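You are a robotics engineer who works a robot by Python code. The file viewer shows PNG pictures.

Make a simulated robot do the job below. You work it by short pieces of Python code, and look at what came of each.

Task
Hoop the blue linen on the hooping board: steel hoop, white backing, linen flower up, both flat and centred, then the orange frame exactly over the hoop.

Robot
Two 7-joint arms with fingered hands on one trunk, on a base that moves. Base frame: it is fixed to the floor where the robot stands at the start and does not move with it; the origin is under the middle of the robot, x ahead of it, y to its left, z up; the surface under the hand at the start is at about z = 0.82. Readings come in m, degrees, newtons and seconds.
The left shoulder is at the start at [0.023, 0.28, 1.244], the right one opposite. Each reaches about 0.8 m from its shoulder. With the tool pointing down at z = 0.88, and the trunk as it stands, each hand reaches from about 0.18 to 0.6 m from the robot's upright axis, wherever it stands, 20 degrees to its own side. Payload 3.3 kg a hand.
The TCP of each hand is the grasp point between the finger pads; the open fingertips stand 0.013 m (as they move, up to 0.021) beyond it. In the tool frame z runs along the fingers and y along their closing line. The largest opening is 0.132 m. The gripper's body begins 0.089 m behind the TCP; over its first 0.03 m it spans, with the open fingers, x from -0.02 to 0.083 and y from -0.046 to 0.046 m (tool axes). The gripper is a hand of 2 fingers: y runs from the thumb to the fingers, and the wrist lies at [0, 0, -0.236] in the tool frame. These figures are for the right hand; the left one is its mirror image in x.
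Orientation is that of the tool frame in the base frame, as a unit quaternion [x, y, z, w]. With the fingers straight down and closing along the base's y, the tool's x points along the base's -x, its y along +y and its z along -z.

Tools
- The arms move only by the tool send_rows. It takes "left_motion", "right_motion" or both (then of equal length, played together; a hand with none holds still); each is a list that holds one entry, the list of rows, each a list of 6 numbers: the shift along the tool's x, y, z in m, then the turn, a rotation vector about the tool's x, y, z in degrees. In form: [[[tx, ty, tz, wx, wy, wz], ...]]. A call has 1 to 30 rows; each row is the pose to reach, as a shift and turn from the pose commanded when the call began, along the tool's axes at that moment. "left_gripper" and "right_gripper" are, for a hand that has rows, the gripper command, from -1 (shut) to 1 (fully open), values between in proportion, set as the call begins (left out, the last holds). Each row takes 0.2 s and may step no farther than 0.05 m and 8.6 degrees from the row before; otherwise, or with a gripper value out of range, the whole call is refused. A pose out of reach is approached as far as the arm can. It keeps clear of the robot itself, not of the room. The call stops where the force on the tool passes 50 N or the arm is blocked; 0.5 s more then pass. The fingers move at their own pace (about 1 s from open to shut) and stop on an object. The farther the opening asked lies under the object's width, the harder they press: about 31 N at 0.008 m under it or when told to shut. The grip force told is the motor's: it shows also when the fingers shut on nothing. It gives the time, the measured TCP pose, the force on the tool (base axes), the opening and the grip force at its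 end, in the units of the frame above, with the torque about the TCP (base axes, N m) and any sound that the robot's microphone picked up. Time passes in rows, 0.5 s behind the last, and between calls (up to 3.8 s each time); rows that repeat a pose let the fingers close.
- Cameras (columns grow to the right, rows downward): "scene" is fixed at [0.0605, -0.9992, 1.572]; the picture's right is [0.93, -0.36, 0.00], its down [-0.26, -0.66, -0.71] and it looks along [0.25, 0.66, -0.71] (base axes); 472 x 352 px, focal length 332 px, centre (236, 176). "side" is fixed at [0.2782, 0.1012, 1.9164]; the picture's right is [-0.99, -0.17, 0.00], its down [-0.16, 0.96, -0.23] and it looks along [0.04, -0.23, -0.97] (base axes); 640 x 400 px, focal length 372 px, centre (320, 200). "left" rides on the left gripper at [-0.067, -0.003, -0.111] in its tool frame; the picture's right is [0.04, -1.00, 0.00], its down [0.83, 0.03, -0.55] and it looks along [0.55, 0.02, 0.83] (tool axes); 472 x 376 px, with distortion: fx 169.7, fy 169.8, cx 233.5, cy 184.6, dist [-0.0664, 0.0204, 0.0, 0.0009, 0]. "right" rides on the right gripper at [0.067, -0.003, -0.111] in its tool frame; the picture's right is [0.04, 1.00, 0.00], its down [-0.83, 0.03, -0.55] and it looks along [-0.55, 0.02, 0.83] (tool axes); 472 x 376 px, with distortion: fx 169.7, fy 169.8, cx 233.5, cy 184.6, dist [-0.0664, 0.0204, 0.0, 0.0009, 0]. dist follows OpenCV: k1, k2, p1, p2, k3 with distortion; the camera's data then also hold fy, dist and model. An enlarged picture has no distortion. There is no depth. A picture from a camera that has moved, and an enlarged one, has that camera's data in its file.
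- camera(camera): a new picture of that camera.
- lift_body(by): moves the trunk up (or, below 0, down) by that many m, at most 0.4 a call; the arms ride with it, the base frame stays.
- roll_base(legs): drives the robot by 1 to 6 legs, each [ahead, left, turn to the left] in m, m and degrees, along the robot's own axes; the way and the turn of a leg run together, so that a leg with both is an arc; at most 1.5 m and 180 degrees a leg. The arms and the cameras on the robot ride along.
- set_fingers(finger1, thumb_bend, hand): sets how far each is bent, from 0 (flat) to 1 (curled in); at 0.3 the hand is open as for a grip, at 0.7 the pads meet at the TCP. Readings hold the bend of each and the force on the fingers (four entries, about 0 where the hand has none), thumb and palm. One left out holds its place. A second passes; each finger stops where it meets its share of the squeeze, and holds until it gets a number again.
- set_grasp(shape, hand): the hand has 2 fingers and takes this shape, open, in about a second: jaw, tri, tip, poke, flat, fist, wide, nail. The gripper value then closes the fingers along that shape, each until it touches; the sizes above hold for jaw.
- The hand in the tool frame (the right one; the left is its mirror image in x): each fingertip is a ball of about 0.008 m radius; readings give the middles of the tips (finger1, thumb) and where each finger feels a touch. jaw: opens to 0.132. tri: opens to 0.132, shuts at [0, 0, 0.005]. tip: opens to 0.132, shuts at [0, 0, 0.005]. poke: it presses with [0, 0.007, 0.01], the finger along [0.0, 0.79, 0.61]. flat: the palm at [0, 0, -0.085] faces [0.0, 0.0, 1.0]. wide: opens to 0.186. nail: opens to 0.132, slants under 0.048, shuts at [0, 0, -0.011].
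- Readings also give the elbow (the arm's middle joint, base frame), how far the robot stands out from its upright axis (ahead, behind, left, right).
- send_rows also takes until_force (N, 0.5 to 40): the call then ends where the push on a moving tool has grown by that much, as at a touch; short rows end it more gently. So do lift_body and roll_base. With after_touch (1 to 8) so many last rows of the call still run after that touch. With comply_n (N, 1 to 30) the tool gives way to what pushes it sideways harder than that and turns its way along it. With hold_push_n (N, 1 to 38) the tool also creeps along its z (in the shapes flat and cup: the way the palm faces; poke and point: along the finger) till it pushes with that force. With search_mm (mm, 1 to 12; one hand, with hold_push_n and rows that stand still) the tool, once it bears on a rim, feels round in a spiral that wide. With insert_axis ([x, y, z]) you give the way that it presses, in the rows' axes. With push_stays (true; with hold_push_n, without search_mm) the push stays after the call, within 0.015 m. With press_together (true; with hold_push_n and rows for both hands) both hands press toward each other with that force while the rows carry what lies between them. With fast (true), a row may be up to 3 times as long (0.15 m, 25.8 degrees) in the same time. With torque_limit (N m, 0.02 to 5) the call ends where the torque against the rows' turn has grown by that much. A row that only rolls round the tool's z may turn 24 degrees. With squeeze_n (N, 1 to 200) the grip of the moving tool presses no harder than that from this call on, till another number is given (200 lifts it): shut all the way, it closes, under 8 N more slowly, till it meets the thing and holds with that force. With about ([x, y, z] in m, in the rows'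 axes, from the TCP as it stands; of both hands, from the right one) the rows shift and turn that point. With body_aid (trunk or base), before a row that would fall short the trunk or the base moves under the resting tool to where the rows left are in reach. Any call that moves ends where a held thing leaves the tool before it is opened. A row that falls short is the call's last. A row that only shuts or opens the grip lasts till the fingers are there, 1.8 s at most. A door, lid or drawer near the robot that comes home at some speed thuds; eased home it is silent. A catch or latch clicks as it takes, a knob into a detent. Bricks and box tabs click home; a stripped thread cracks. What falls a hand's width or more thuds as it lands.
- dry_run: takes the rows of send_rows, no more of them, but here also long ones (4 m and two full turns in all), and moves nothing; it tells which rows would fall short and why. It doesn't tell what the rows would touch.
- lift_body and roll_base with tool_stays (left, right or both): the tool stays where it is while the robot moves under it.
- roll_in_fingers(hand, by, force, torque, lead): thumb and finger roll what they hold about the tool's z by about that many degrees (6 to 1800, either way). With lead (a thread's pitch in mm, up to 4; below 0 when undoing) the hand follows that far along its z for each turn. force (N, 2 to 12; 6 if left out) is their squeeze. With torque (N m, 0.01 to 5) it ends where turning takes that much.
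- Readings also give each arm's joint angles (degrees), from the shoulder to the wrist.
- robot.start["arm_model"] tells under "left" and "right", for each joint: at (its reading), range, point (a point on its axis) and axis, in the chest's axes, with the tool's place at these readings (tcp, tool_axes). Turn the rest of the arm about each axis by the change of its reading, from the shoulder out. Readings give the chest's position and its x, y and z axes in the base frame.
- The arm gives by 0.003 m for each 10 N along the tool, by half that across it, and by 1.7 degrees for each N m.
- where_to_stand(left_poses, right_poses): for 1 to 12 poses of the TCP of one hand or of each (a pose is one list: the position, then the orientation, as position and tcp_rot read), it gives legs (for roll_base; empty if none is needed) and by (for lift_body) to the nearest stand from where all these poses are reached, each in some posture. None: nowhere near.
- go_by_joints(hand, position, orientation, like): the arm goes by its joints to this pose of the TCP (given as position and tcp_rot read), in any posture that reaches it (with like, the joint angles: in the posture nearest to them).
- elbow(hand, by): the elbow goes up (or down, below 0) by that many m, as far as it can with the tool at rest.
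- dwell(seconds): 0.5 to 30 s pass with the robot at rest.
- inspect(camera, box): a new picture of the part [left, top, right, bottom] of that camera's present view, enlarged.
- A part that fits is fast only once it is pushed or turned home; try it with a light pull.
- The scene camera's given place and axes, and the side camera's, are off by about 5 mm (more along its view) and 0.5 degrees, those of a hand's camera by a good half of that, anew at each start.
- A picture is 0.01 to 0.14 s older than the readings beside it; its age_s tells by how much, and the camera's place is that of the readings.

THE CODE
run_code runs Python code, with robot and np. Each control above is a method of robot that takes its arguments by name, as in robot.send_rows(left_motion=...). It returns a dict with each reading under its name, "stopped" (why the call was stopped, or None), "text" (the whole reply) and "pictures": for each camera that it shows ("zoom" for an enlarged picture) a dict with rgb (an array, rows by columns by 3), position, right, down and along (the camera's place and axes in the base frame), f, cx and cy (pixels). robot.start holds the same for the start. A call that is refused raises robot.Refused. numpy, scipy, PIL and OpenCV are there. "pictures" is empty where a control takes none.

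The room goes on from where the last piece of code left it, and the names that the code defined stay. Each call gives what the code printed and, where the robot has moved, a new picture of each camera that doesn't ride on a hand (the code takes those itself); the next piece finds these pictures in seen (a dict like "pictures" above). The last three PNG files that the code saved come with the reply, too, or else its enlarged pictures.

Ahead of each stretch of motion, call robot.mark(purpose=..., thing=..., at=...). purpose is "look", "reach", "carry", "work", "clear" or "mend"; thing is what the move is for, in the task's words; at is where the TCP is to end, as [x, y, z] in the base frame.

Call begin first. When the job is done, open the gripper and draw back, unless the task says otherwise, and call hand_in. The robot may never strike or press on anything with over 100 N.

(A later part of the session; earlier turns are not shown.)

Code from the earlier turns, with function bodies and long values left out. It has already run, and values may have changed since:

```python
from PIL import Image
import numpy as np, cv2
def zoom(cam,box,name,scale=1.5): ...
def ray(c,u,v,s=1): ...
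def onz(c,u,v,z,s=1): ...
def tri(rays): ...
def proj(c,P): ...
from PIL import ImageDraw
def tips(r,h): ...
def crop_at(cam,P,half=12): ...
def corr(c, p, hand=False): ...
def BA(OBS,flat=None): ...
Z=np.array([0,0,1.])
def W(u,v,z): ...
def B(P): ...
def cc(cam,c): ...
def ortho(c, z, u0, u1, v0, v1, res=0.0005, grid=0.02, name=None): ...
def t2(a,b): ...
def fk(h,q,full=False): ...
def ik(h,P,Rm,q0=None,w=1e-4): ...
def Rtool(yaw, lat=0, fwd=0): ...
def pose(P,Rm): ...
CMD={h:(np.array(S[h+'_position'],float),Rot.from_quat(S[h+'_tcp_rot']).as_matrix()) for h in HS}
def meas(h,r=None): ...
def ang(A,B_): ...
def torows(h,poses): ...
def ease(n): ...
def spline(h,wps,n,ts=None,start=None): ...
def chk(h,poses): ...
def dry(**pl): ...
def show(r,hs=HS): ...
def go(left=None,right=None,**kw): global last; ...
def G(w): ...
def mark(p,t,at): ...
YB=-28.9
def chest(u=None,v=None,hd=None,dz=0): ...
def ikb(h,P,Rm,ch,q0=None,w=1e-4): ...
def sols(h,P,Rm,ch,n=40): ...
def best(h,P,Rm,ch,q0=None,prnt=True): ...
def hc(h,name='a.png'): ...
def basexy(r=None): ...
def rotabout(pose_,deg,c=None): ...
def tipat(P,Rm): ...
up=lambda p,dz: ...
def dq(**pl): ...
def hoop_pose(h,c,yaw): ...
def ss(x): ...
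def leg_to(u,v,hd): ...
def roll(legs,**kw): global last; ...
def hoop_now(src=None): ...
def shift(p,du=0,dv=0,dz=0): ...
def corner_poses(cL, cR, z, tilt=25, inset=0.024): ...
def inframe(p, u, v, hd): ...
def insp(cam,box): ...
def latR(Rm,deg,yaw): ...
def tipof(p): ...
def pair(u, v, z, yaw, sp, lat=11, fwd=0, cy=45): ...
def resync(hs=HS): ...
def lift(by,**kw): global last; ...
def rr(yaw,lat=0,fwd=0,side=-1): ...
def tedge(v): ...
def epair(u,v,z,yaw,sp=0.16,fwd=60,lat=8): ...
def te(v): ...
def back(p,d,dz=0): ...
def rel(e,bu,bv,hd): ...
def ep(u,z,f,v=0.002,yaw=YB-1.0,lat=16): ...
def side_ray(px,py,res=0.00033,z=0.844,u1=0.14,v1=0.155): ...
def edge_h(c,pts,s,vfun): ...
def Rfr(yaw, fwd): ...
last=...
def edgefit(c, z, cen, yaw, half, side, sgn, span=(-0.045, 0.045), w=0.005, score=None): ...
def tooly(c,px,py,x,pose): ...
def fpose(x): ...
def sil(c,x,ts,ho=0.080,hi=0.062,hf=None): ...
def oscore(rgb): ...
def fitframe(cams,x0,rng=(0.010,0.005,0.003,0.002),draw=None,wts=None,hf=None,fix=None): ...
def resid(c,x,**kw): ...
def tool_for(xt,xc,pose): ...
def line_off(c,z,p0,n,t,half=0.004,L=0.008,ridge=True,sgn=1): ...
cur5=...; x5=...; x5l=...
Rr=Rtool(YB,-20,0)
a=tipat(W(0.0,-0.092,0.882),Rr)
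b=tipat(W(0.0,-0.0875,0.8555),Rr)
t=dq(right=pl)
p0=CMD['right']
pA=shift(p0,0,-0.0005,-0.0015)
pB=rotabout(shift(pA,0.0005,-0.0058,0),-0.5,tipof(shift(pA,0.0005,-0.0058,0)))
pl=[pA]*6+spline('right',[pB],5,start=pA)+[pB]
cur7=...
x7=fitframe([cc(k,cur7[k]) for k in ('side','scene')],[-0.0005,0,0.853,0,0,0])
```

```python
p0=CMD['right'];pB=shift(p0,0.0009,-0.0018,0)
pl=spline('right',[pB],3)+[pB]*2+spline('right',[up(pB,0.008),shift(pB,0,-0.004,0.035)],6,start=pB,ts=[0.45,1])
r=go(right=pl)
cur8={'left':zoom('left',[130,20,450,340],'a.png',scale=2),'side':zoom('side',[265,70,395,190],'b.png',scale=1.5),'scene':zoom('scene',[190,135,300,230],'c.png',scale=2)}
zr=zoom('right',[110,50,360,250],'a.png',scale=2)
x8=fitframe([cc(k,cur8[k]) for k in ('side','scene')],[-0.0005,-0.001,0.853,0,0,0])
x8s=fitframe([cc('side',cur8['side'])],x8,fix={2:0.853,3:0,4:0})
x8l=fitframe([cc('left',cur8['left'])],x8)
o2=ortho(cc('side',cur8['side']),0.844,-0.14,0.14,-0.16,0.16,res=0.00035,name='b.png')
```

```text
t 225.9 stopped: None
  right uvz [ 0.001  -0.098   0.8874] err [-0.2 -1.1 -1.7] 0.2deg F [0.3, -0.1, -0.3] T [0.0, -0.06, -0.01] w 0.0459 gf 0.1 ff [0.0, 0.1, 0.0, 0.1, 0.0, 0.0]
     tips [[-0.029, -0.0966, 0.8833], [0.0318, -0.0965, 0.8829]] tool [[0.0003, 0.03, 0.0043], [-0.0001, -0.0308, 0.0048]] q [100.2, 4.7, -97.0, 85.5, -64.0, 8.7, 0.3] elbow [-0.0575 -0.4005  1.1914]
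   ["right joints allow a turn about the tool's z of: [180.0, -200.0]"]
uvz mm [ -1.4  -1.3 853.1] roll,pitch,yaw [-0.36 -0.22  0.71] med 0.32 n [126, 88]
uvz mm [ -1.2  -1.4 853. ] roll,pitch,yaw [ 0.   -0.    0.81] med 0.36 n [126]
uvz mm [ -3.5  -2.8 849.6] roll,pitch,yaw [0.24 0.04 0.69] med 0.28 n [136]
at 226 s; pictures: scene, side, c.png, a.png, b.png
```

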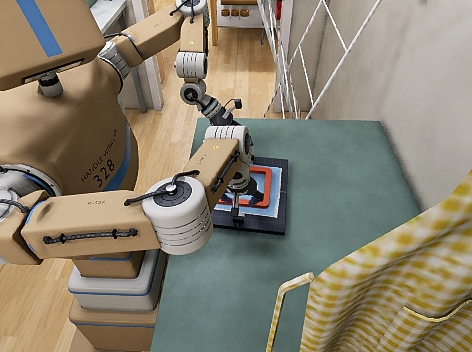

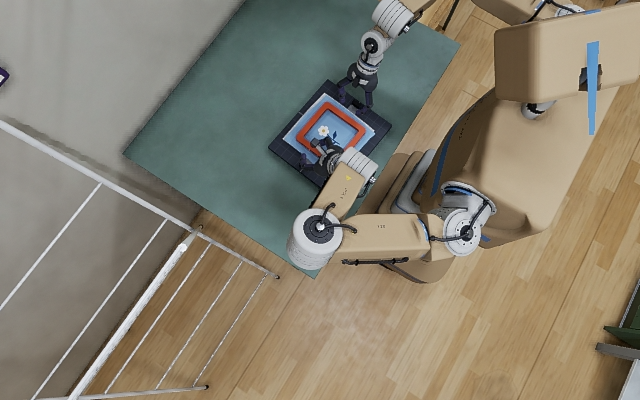

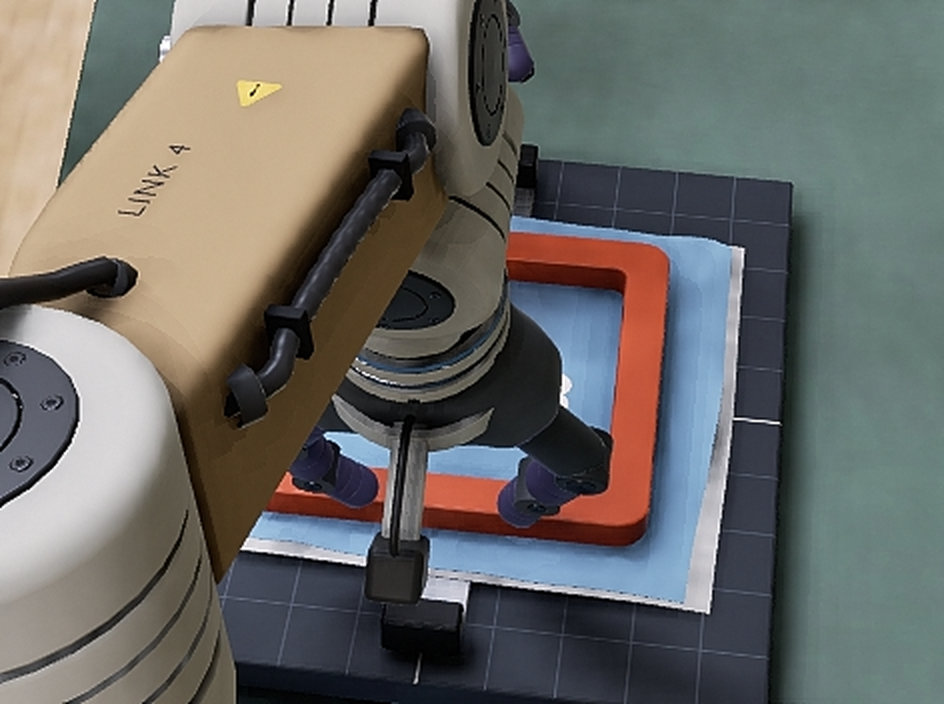

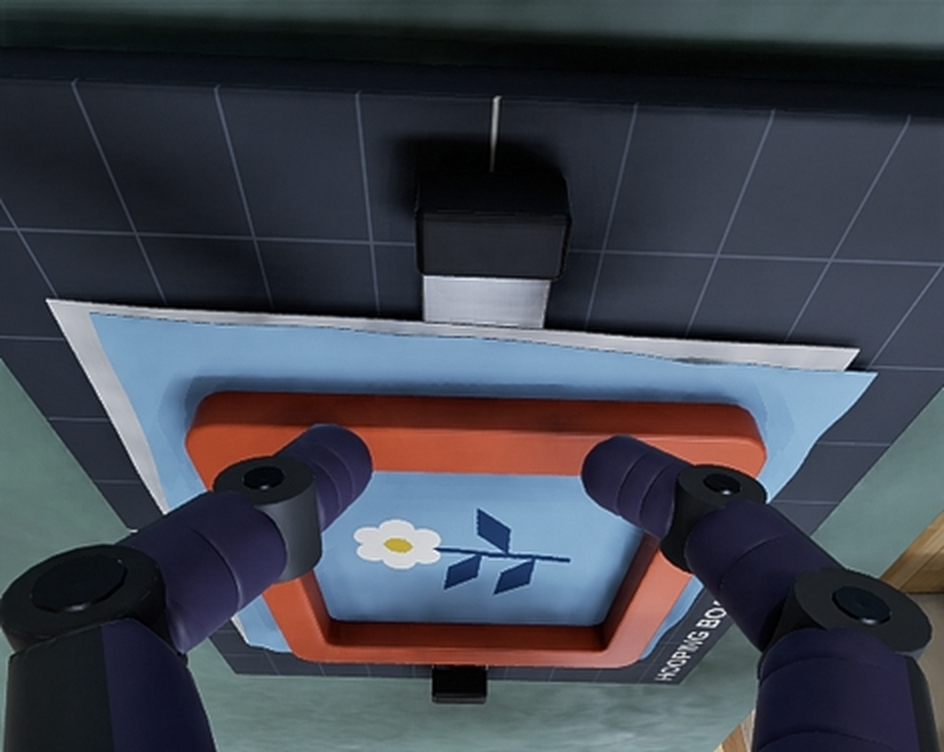

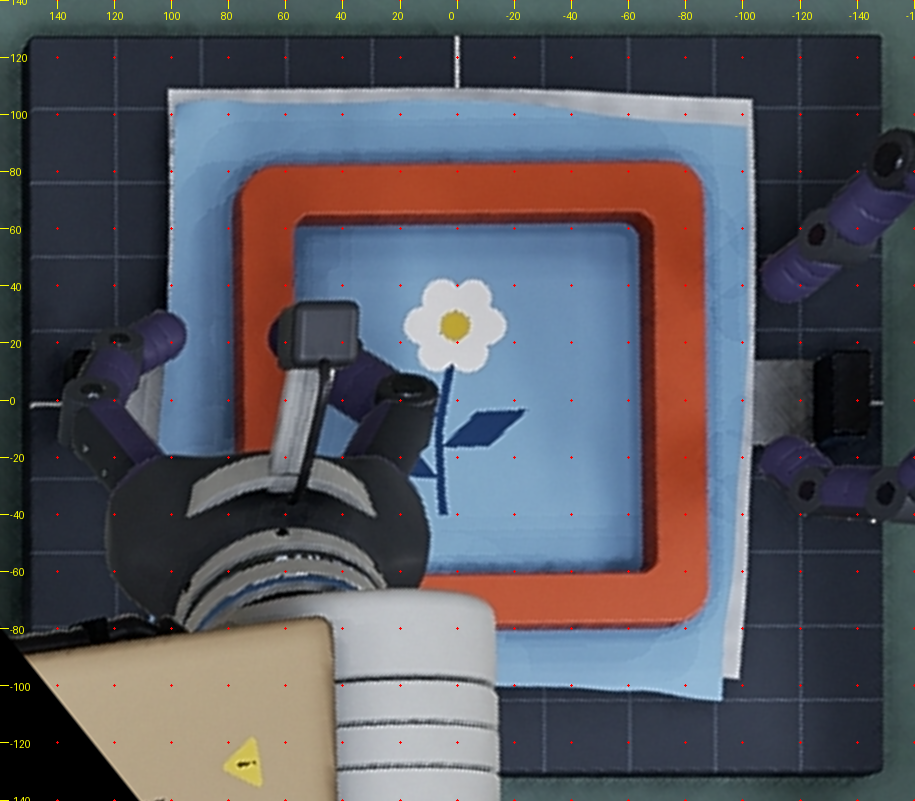

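```python
resync()
Rv=Rfr(YB+0.7,0)
lp=tipat(W(-0.0013,-0.0025,0.873),Rv)
l1=tipat(W(-0.001,0.02,0.905),Rfr(YB+0.7,12))
rp=tipat(W(-0.06,-0.27,0.97),Rtool(YB,-8,8))
r1=shift(CMD['right'],-0.005,-0.03,0.035)
pl={'left':spline('left',[l1,lp],13,ts=[0.68,1]),'right':spline('right',[r1,rp],10,ts=[0.25,1])+[rp]*3}
t=dq(**pl);print(t,chk('left',pl['left']),chk('right',pl['right']))
mark('reach','orange frame',lp[0]-0.005*Z)
if t.startswith('every'):
    r=go(**pl,left_gripper=0.126/0.093-1)
    cur9={'left':zoom('left',[90,60,390,340],'a.png',scale=2),'side':zoom('side',[265,70,395,190],'b.png',scale=1.5),'scene':zoom('scene',[190,135,300,230],'c.png',scale=2)}
    x9=fitframe([cc(k,cur9[k]) for k in ('side','scene')],x8)
```

```text
every row is in reach (np.float64(0.01355846705272986), np.float64(4.985651305850547)) (np.float64(0.03089325073109618), np.float64(2.5935186390587566))
t 229.7 stopped: None
  left uvz [-0.0002 -0.0017  0.8776] err [ 1.4  0.1 -0.4] 0.4deg F [-0.4, -0.2, -0.1] T [-0.04, -0.03, -0.02] w 0.1253 gf 0.0 ff [0.0, 0.1, 0.0, 0.0, 0.1, 0.0]
     tips [[-0.0008, 0.0689, 0.8726], [0.0009, -0.0736, 0.8731]] tool [[0.0, 0.0706, 0.0048], [-0.0004, -0.0719, 0.0047]] q [112.9, 5.4, -117.3, 88.2, -65.1, 20.9, -102.9] elbow [-0.1289  0.1528  1.2504]
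  right uvz [-0.0587 -0.2705  0.9755] err [ 1.9 -0.8  0.6] 0.1deg F [-0.4, 0.3, 0.7] T [-0.03, -0.01, -0.02] w 0.0461 gf 0.1 ff [0.0, 0.0, 0.0, 0.1, 0.1, 0.0]
     tips [[-0.0878, -0.2701, 0.9671], [-0.0275, -0.2697, 0.9751]] tool [[0.0003, 0.03, 0.0043], [-0.0001, -0.0308, 0.0048]] q [125.1, 26.5, -98.7, 129.4, -70.9, 16.2, 21.3] elbow [-0.1065 -0.5173  1.3013]
   ["left joints allow a turn about the tool's z of: [80.0, -280.0]", "right joints allow a turn about the tool's z of: [150.0, -190.0]"]
uvz mm [ -1.6  -1.1 852.7] roll,pitch,yaw [-0.11 -0.27  0.53] med 0.3 n [47, 154]
at 230 s; pictures: scene, side, a.png, b.png, c.png
```

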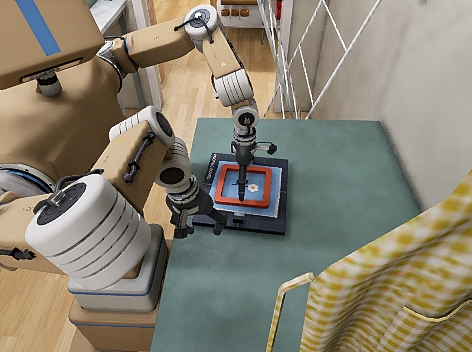

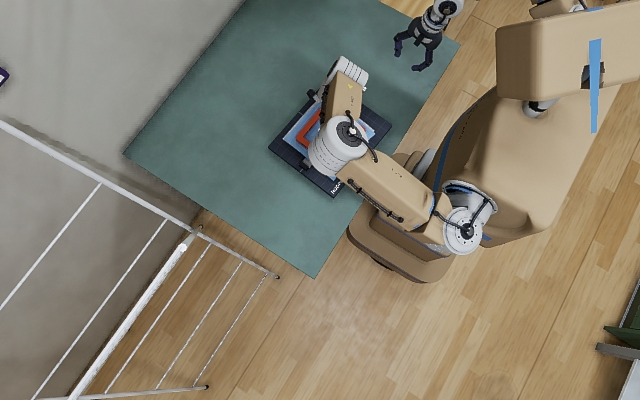

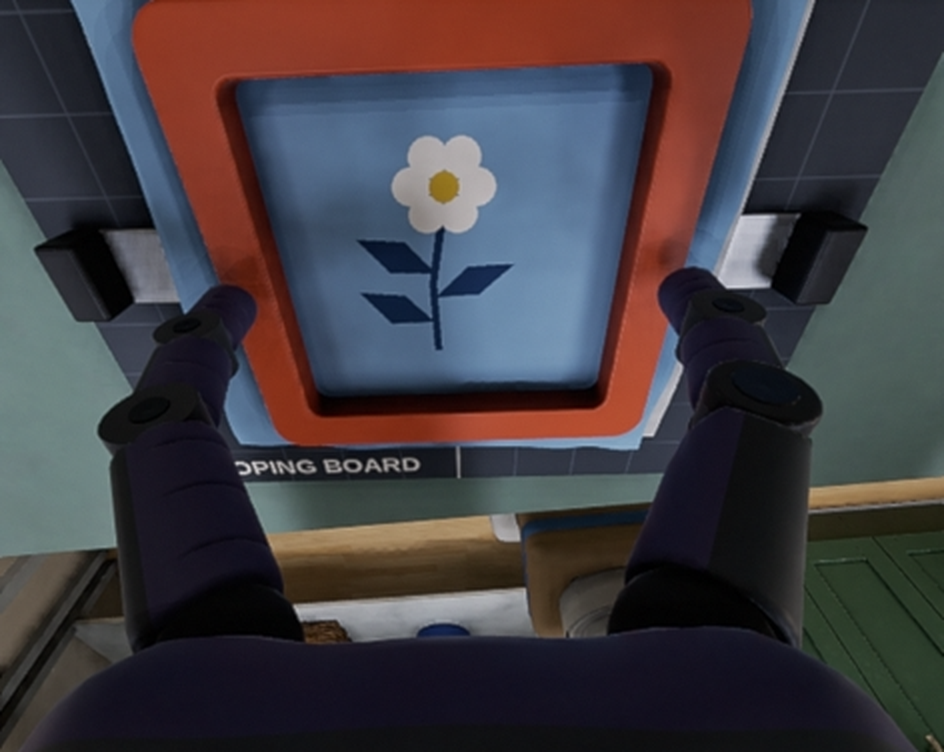

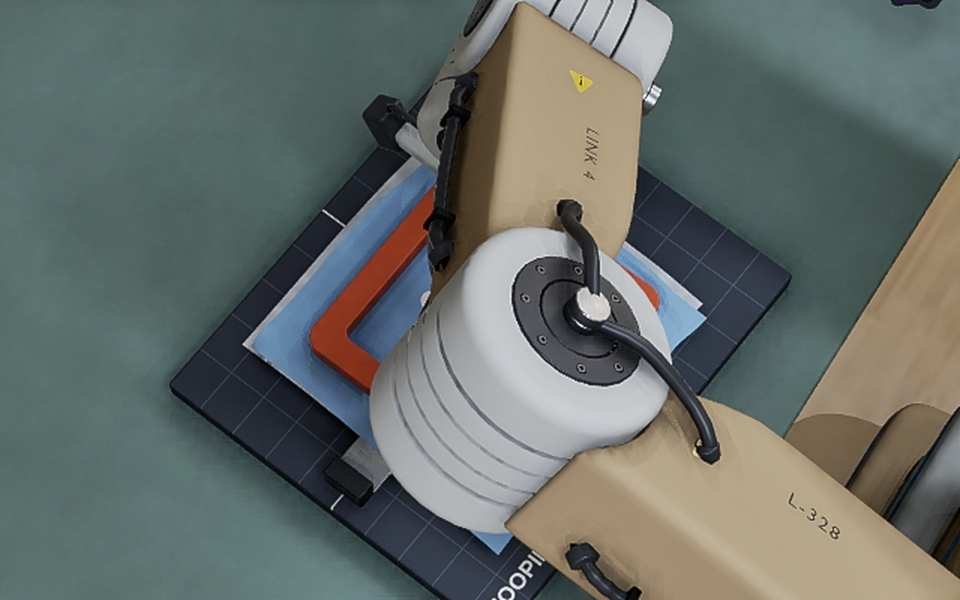

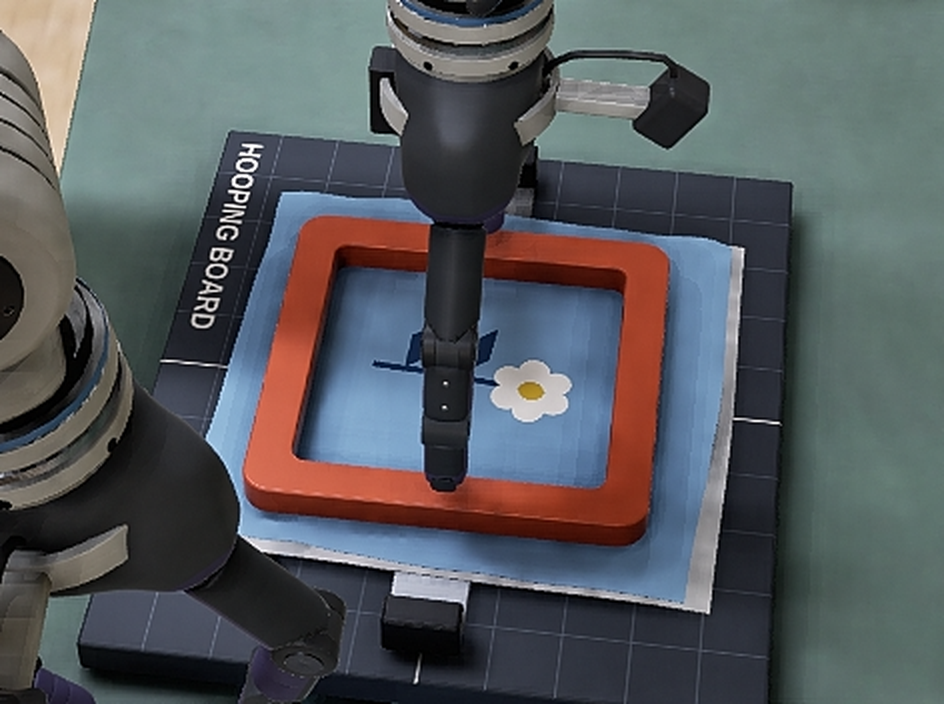

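```python
p0=CMD['left'];pA=up(p0,-0.004)
pB=rotabout(shift(pA,0.0014,0.0003,0),-0.6,shift(pA,0.0014,0.0003,0)[0])
mark('work','orange frame',pB[0]-0.003*Z)
r=go(left=[pA]*4+spline('left',[pB],3,start=pA),hold_push_n=4)
ca={'side':zoom('side',[265,70,395,190],'b.png',scale=1.5),'scene':zoom('scene',[190,135,300,230],'c.png',scale=2)}
xa=fitframe([cc(k,ca[k]) for k in ('side','scene')],x9)
r=go(left=[CMD['left']]*6,hold_push_n=18)
print(r['text'].split('\n')[-3:],[k for k in r.keys() if 'sound' in k])
cb_={'left':zoom('left',[90,40,390,320],'a.png',scale=2),'side':zoom('side',[265,70,395,190],'b.png',scale=1.5),'scene':zoom('scene',[190,135,300,230],'c.png',scale=2)}
xb=fitframe([cc(k,cb_[k]) for k in ('side','scene')],x9)
```

```text
t 231.3 stopped: None
  left uvz [-0.0007 -0.0018  0.8679] err [0. 0. 0.] 0.0deg F [-1.4, 0.6, 4.4] T [0.01, 0.02, 0.04] w 0.1254 gf 0.0 ff [2.3, 0.0, 0.1, 0.0, 2.7, 0.0]
     tips [[-0.0008, 0.07, 0.8627], [-0.0002, -0.0732, 0.864]] tool [[-0.0002, 0.0718, 0.0052], [-0.0001, -0.0714, 0.0039]] q [111.6, 5.0, -118.1, 87.5, -64.4, 20.0, -103.6] elbow [-0.1277  0.1535  1.2441]
   ["left joints allow a turn about the tool's z of: [80.0, -280.0]"]
uvz mm [ -1.8  -1.3 852.5] roll,pitch,yaw [-0.08 -0.32  0.61] med 0.28 n [49, 151]
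t 232.3 stopped: stopped in row 3 (left hand): the force on the tool passed its limit at 93 N (the readings are from after the stop); the commanded pose is now the measured one
  left uvz [-0.0008 -0.002   0.8681] err [0. 0. 0.] 0.0deg F [0.8, -0.8, 3.3] T [-0.05, 0.0, 0.0] w 0.1261 gf 0.0 ff [1.1, 0.0, 0.0, 0.0, 2.1, 0.0]
     tips [[-0.001, 0.0699, 0.863], [-0.0013, -0.0738, 0.8626]] tool [[-0.0002, 0.0718, 0.0052], [0.0009, -0.0718, 0.0054]] q [111.6, 4.8, -118.0, 87.4, -64.6, 20.1, -103.5] elbow [-0.1248  0.1513  1.2428]
   ["left joints allow a turn about the tool's z of: [80.0, -280.0]", 'stops so far: 1, the hardest at 93 N', 'stopped in row 3 (left hand): the force on the tool passed its limit at 93 N (the readings are from after the stop); the commanded pose is now the measured one']
['chest axes: [[0.9211, -0.3871, -0.0406], [0.3875, 0.9219, 0.0006], [0.0372, -0.0163, 0.9992]]', 'stops so far: 1, the hardest at 93 N', 'stopped in row 3 (left hand): the force on the tool passed its limit at 93 N (the readings are from after the stop); the commanded pose is now the measured one'] []
uvz mm [ -2.5  -0.9 852.5] roll,pitch,yaw [-0.07 -0.39  0.97] med 0.27 n [50, 151]
at 232 s; hardest force stop 93 N; pictures: scene, side, a.png, b.png, c.png
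```

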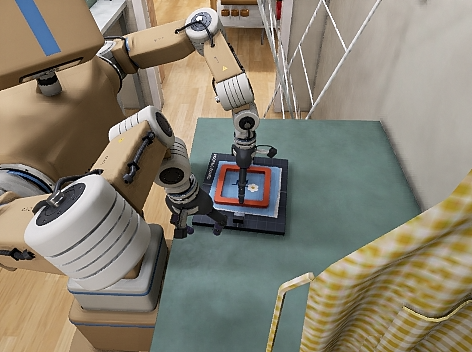

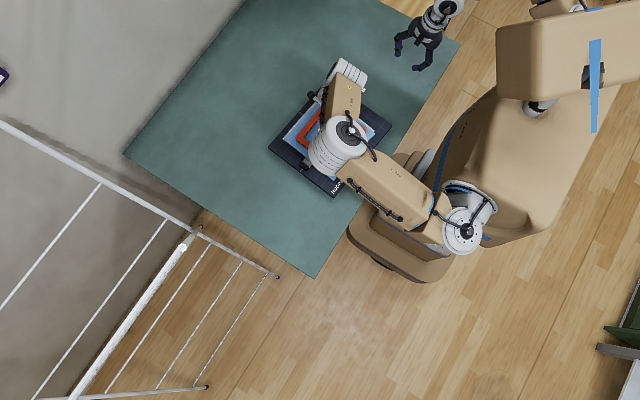

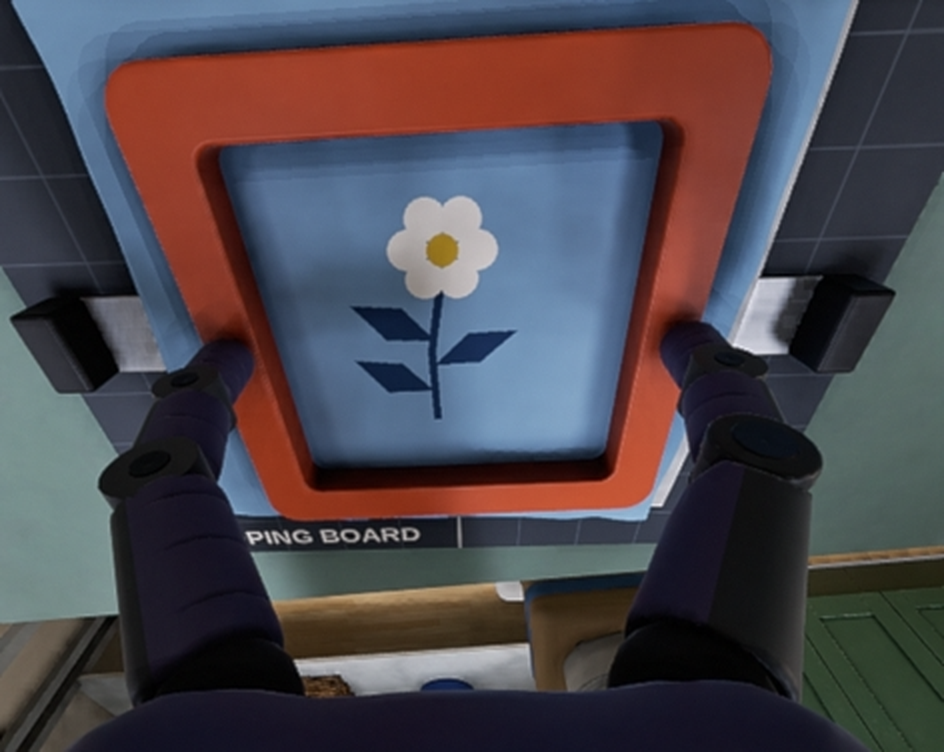

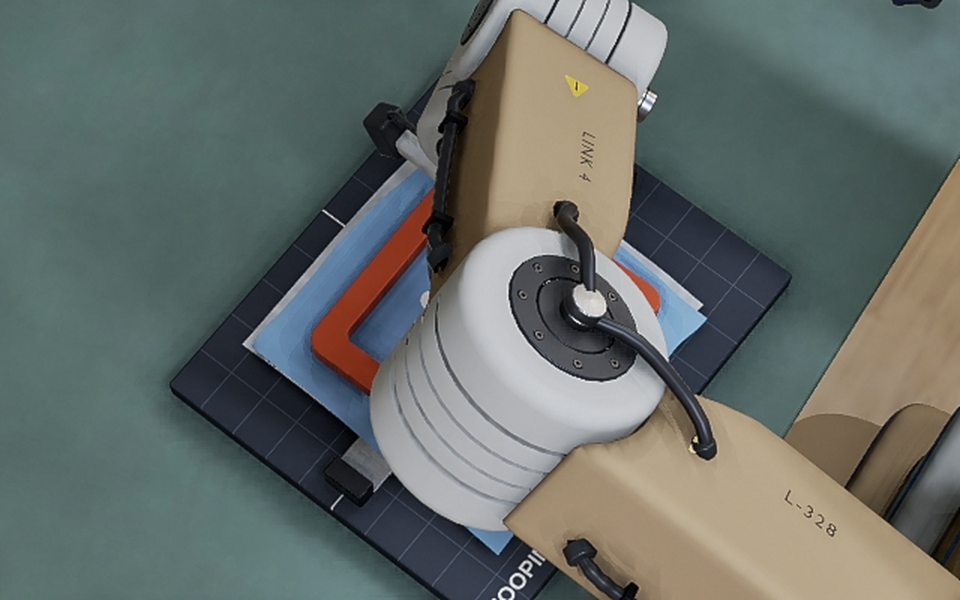

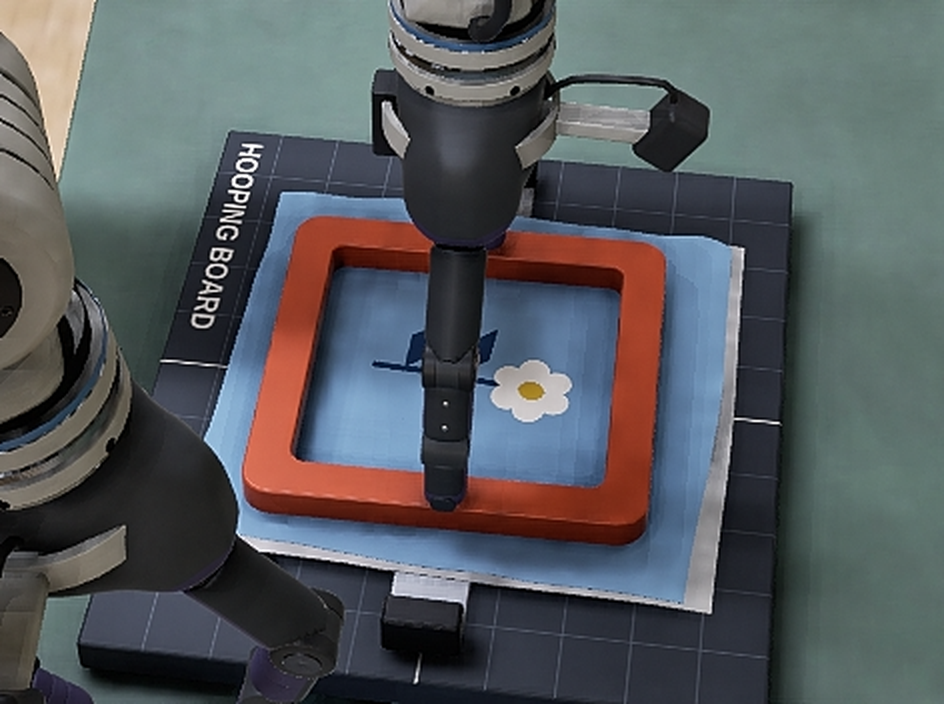

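```python
p0=CMD['left']
q=shift(p0,0.003,0,0);pB=rotabout(q,-1.0,q[0])
mark('mend','orange frame',pB[0])
r=go(left=spline('left',[pB],5)+[pB],until_force=10)
cb_={'left':zoom('left',[90,40,390,320],'a.png',scale=2),'side':zoom('side',[265,70,395,190],'b.png',scale=1.5),'scene':zoom('scene',[190,135,300,230],'c.png',scale=2)}
xb2=fitframe([cc(k,cb_[k]) for k in ('side','scene')],xb)
```

```text
t 233.8 stopped: None
  left uvz [ 0.0024 -0.0033  0.8683] err [-0.4 -1.3  0.2] 0.5deg F [-1.6, 0.1, 3.5] T [-0.01, 0.06, 0.01] w 0.1268 gf 0.1 ff [1.7, 0.0, 0.0, 0.0, 1.9, 0.0]
     tips [[0.0035, 0.0685, 0.8632], [0.0005, -0.075, 0.8628]] tool [[-0.0002, 0.0718, 0.0052], [0.0009, -0.0718, 0.0054]] q [111.6, 4.5, -118.5, 86.2, -64.4, 20.9, -105.2] elbow [-0.1275  0.1512  1.2447]
   ["left joints allow a turn about the tool's z of: [80.0, -280.0]", 'stops so far: 1, the hardest at 93 N']
uvz mm [ -2.2  -1.2 852.7] roll,pitch,yaw [-0.1  -0.27  1.24] med 0.28 n [46, 151]
at 234 s; pictures: scene, side, a.png, b.png, c.png
```

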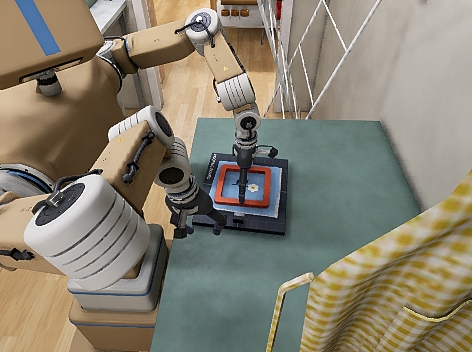

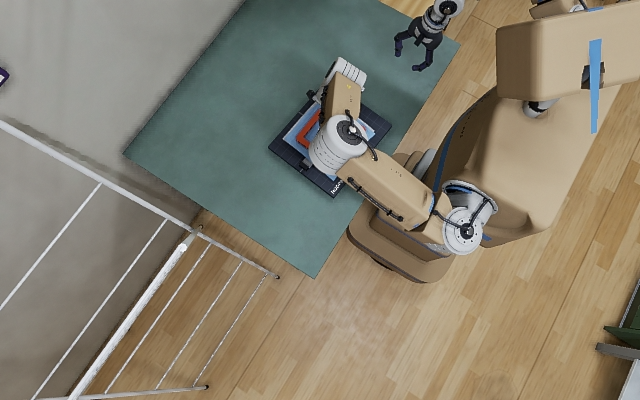

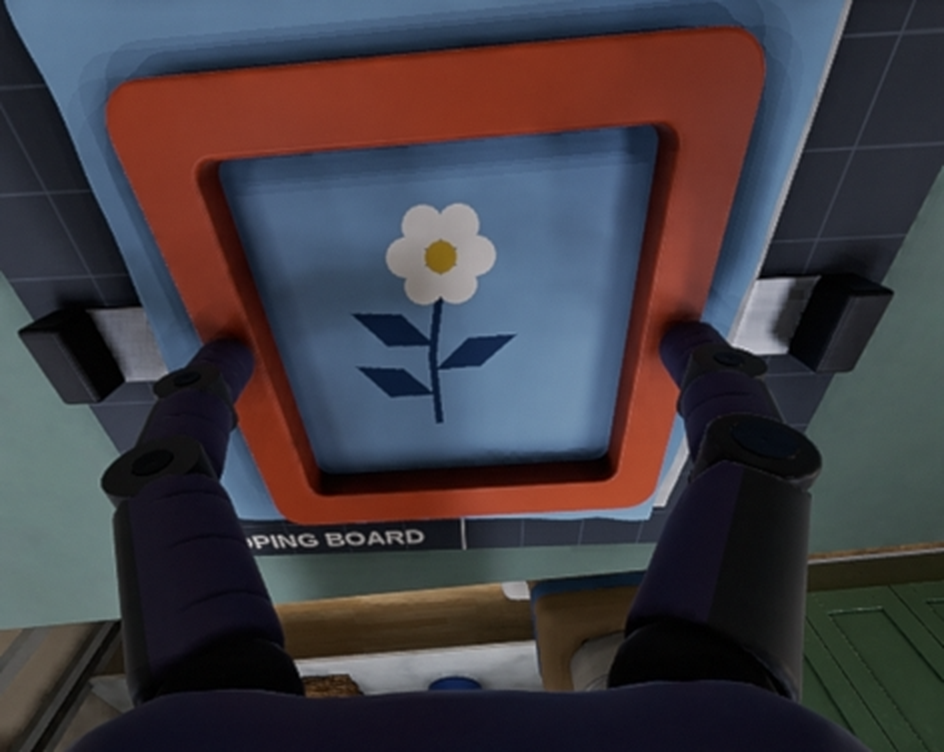

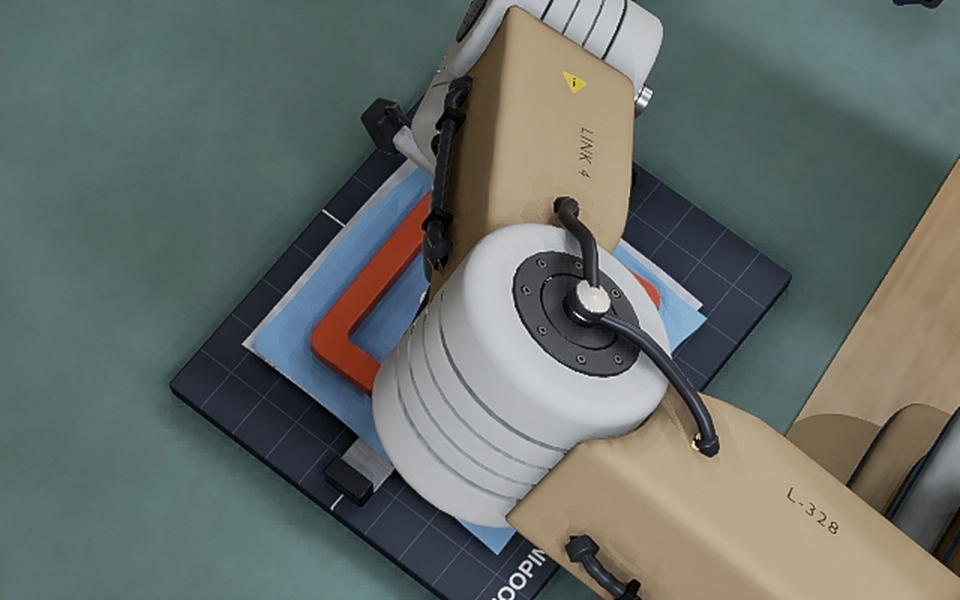

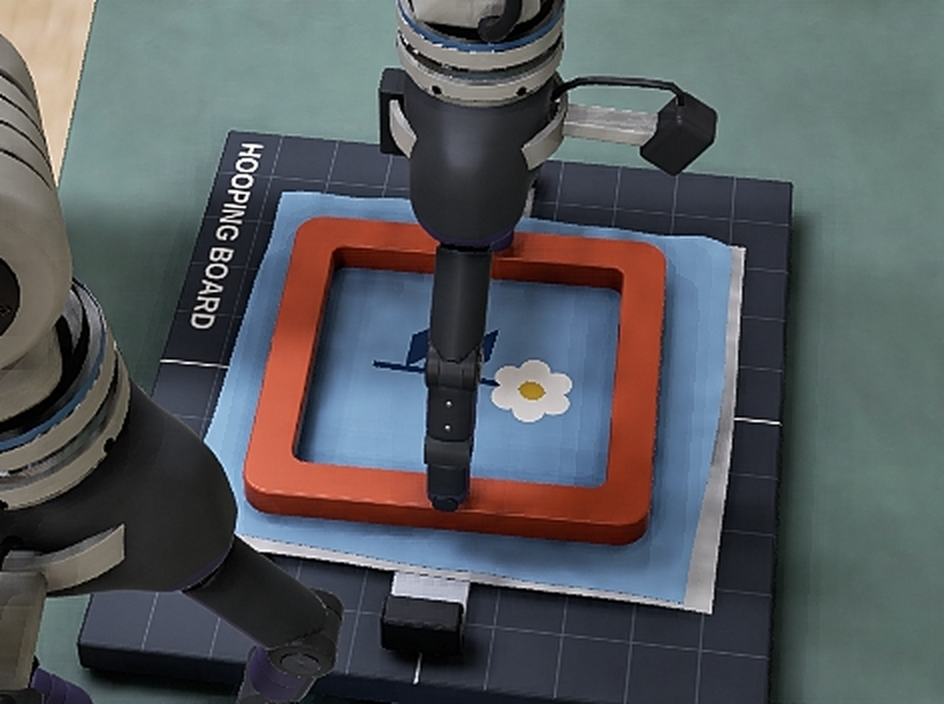

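```python
resync(['left']);p0=CMD['left']
Rv=Rfr(YB+0.1,0)
pre=tipat(W(-0.0965,-0.0022,0.8525),Rv)
ws=[up(p0,0.008),tipat(W(-0.05,-0.0022,0.877),Rv),tipat(W(-0.096,-0.0022,0.870),Rv),pre]
pl=spline('left',ws,13,ts=[0.2,0.47,0.74,1])
t=dq(left=pl);print(t)
mark('mend','orange frame',W(-0.0885,-0.0022,0.8575))
if t.startswith('every'):
    r=go(left=[pl[0]]+pl[1:],left_gripper=0.097/0.093-1)
    cb_={'left':zoom('left',[90,40,390,320],'a.png',scale=2),'side':zoom('side',[265,70,395,190],'b.png',scale=1.5),'scene':zoom('scene',[190,135,300,230],'c.png',scale=2)}
    xb3=fitframe([cc(k,cb_[k]) for k in ('side','scene')],xb2)
    zs=zoom('scene',[200,150,260,215],'c.png',scale=2)
    I=Image.open('c.png');d=ImageDraw.Draw(I);c=cc('scene',zs)
    for P in tips(last,'left'):
        o=np.array(c['position']);n=(P-o)/np.linalg.norm(P-o);a=np.cross(n,[0,0,1.]);a/=np.linalg.norm(a);b=np.cross(n,a)
        d.line([tuple(q*2) for q in proj(c,np.array([P+0.008*(np.cos(k)*a+np.sin(k)*b) for k in np.linspace(0,6.3,40)]))],fill='lime')
    I.save('c.png')
```

```text
every row is in reach
t 236.8 stopped: None
  left uvz [-0.0958 -0.0014  0.8569] err [ 1.1  0.4 -0.6] 0.2deg F [-0.4, 0.8, 0.1] T [0.0, 0.03, 0.02] w 0.0958 gf 0.0 ff [0.1, 0.0, 0.1, 0.0, 0.0, 0.1]
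     tips [[-0.0964, 0.0553, 0.8517], [-0.0955, -0.0581, 0.8519]] tool [[0.0005, 0.0566, 0.0053], [-0.0001, -0.0568, 0.0049]] q [110.7, 11.5, -111.9, 115.6, -66.1, 8.8, -83.4] elbow [-0.133   0.1847  1.2398]
   ["left joints allow a turn about the tool's z of: [90.0, -260.0]", 'stops so far: 1, the hardest at 93 N']
uvz mm [ -2.6  -0.7 852.6] roll,pitch,yaw [-0.1  -0.25  1.4 ] med 0.25 n [63, 166]
at 237 s; pictures: scene, side, a.png, b.png, c.png
```

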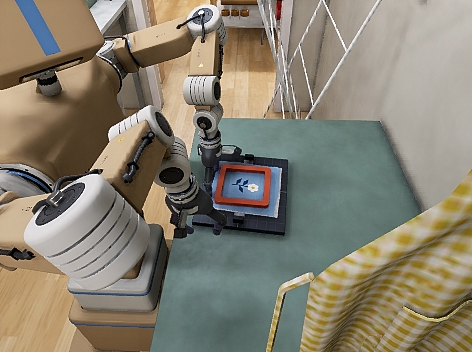

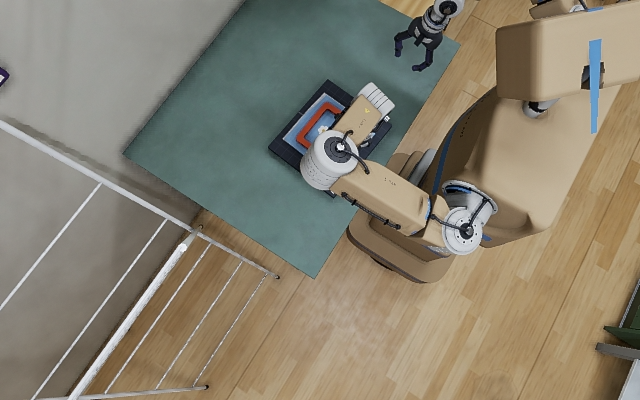

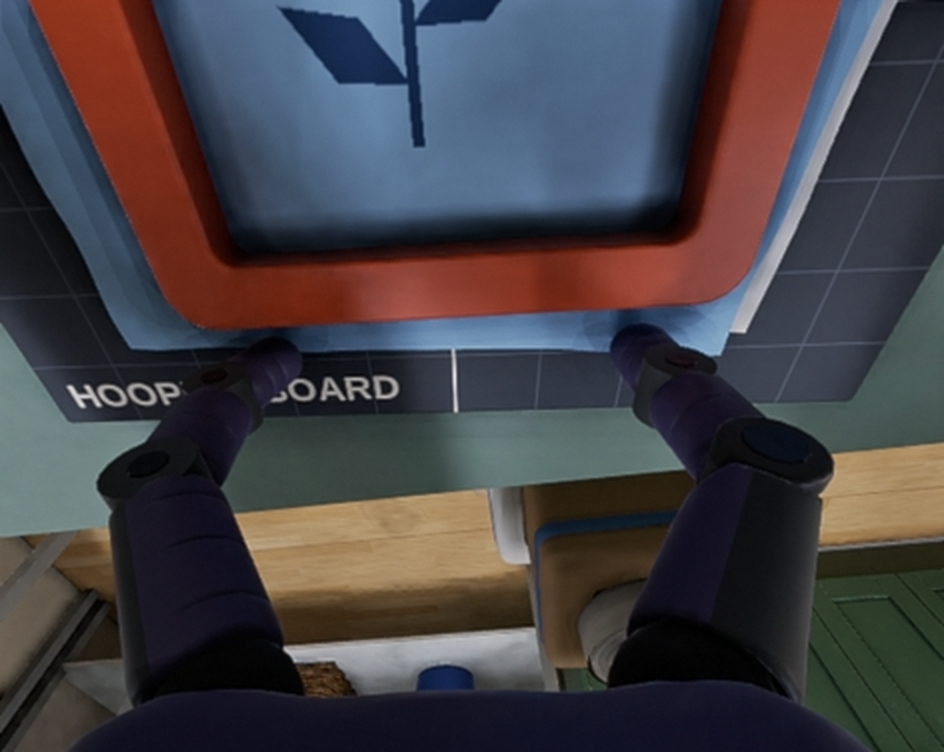

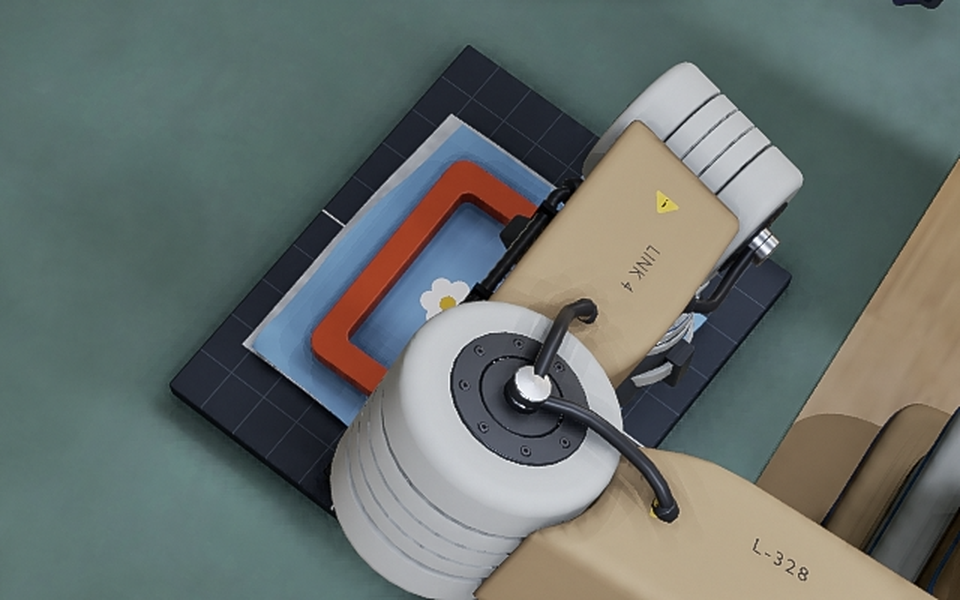

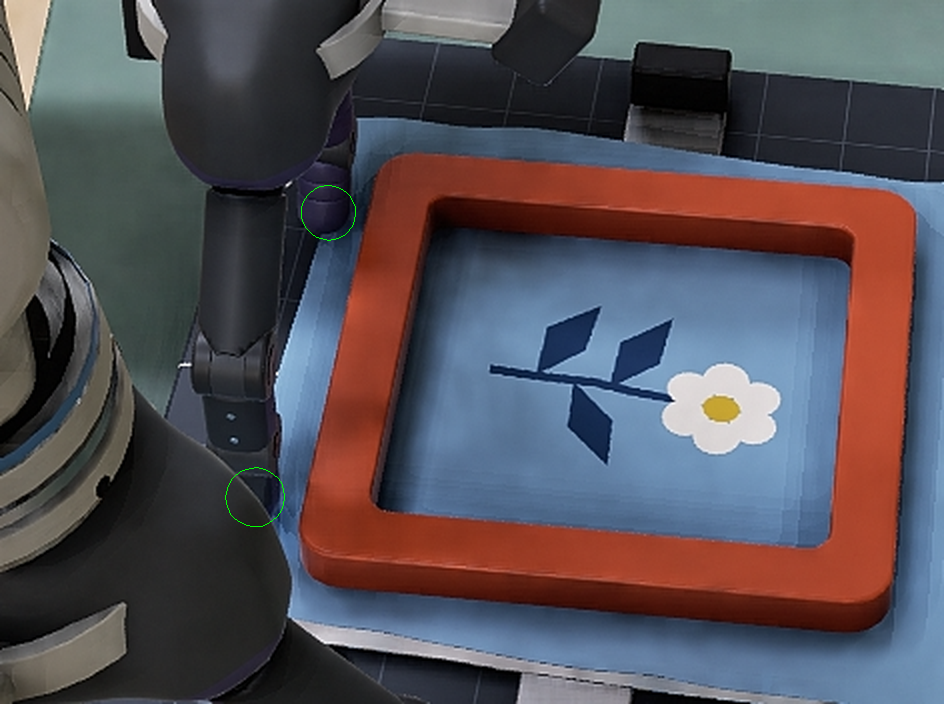

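```python
p0=CMD['left']
q=shift(p0,0.0090,0.0005,0.0005);pB=rotabout(q,-0.4,q[0])
r=go(left=spline('left',[pB],6)+[pB],until_force=8)
cb_={'left':zoom('left',[90,40,390,320],'a.png',scale=2),'side':zoom('side',[265,70,395,190],'b.png',scale=1.5),'scene':zoom('scene',[190,135,300,230],'c.png',scale=2)}
xb4=fitframe([cc(k,cb_[k]) for k in ('side','scene')],[-0.001,-0.001,0.8527,0,0,0.4])
```

```text
t 238.4 stopped: None
  left uvz [-0.0878 -0.001   0.8573] err [ 0.   0.8 -0.7] 0.4deg F [-1.1, 0.7, -0.2] T [0.02, 0.01, 0.05] w 0.0957 gf 0.0 ff [0.6, 0.0, 0.1, 0.0, 0.1, 0.0]
     tips [[-0.0874, 0.0556, 0.8535], [-0.0879, -0.0578, 0.8525]] tool [[-0.0003, 0.0566, 0.0037], [-0.0001, -0.0568, 0.0049]] q [110.6, 11.3, -112.3, 113.1, -66.1, 9.8, -86.1] elbow [-0.133   0.1847  1.2398]
   ["left joints allow a turn about the tool's z of: [90.0, -260.0]", 'stops so far: 1, the hardest at 93 N']
uvz mm [ -0.7  -0.9 852.6] roll,pitch,yaw [-0.09 -0.16  0.34] med 0.27 n [63, 166]
at 238 s; pictures: scene, side, a.png, b.png, c.png
```

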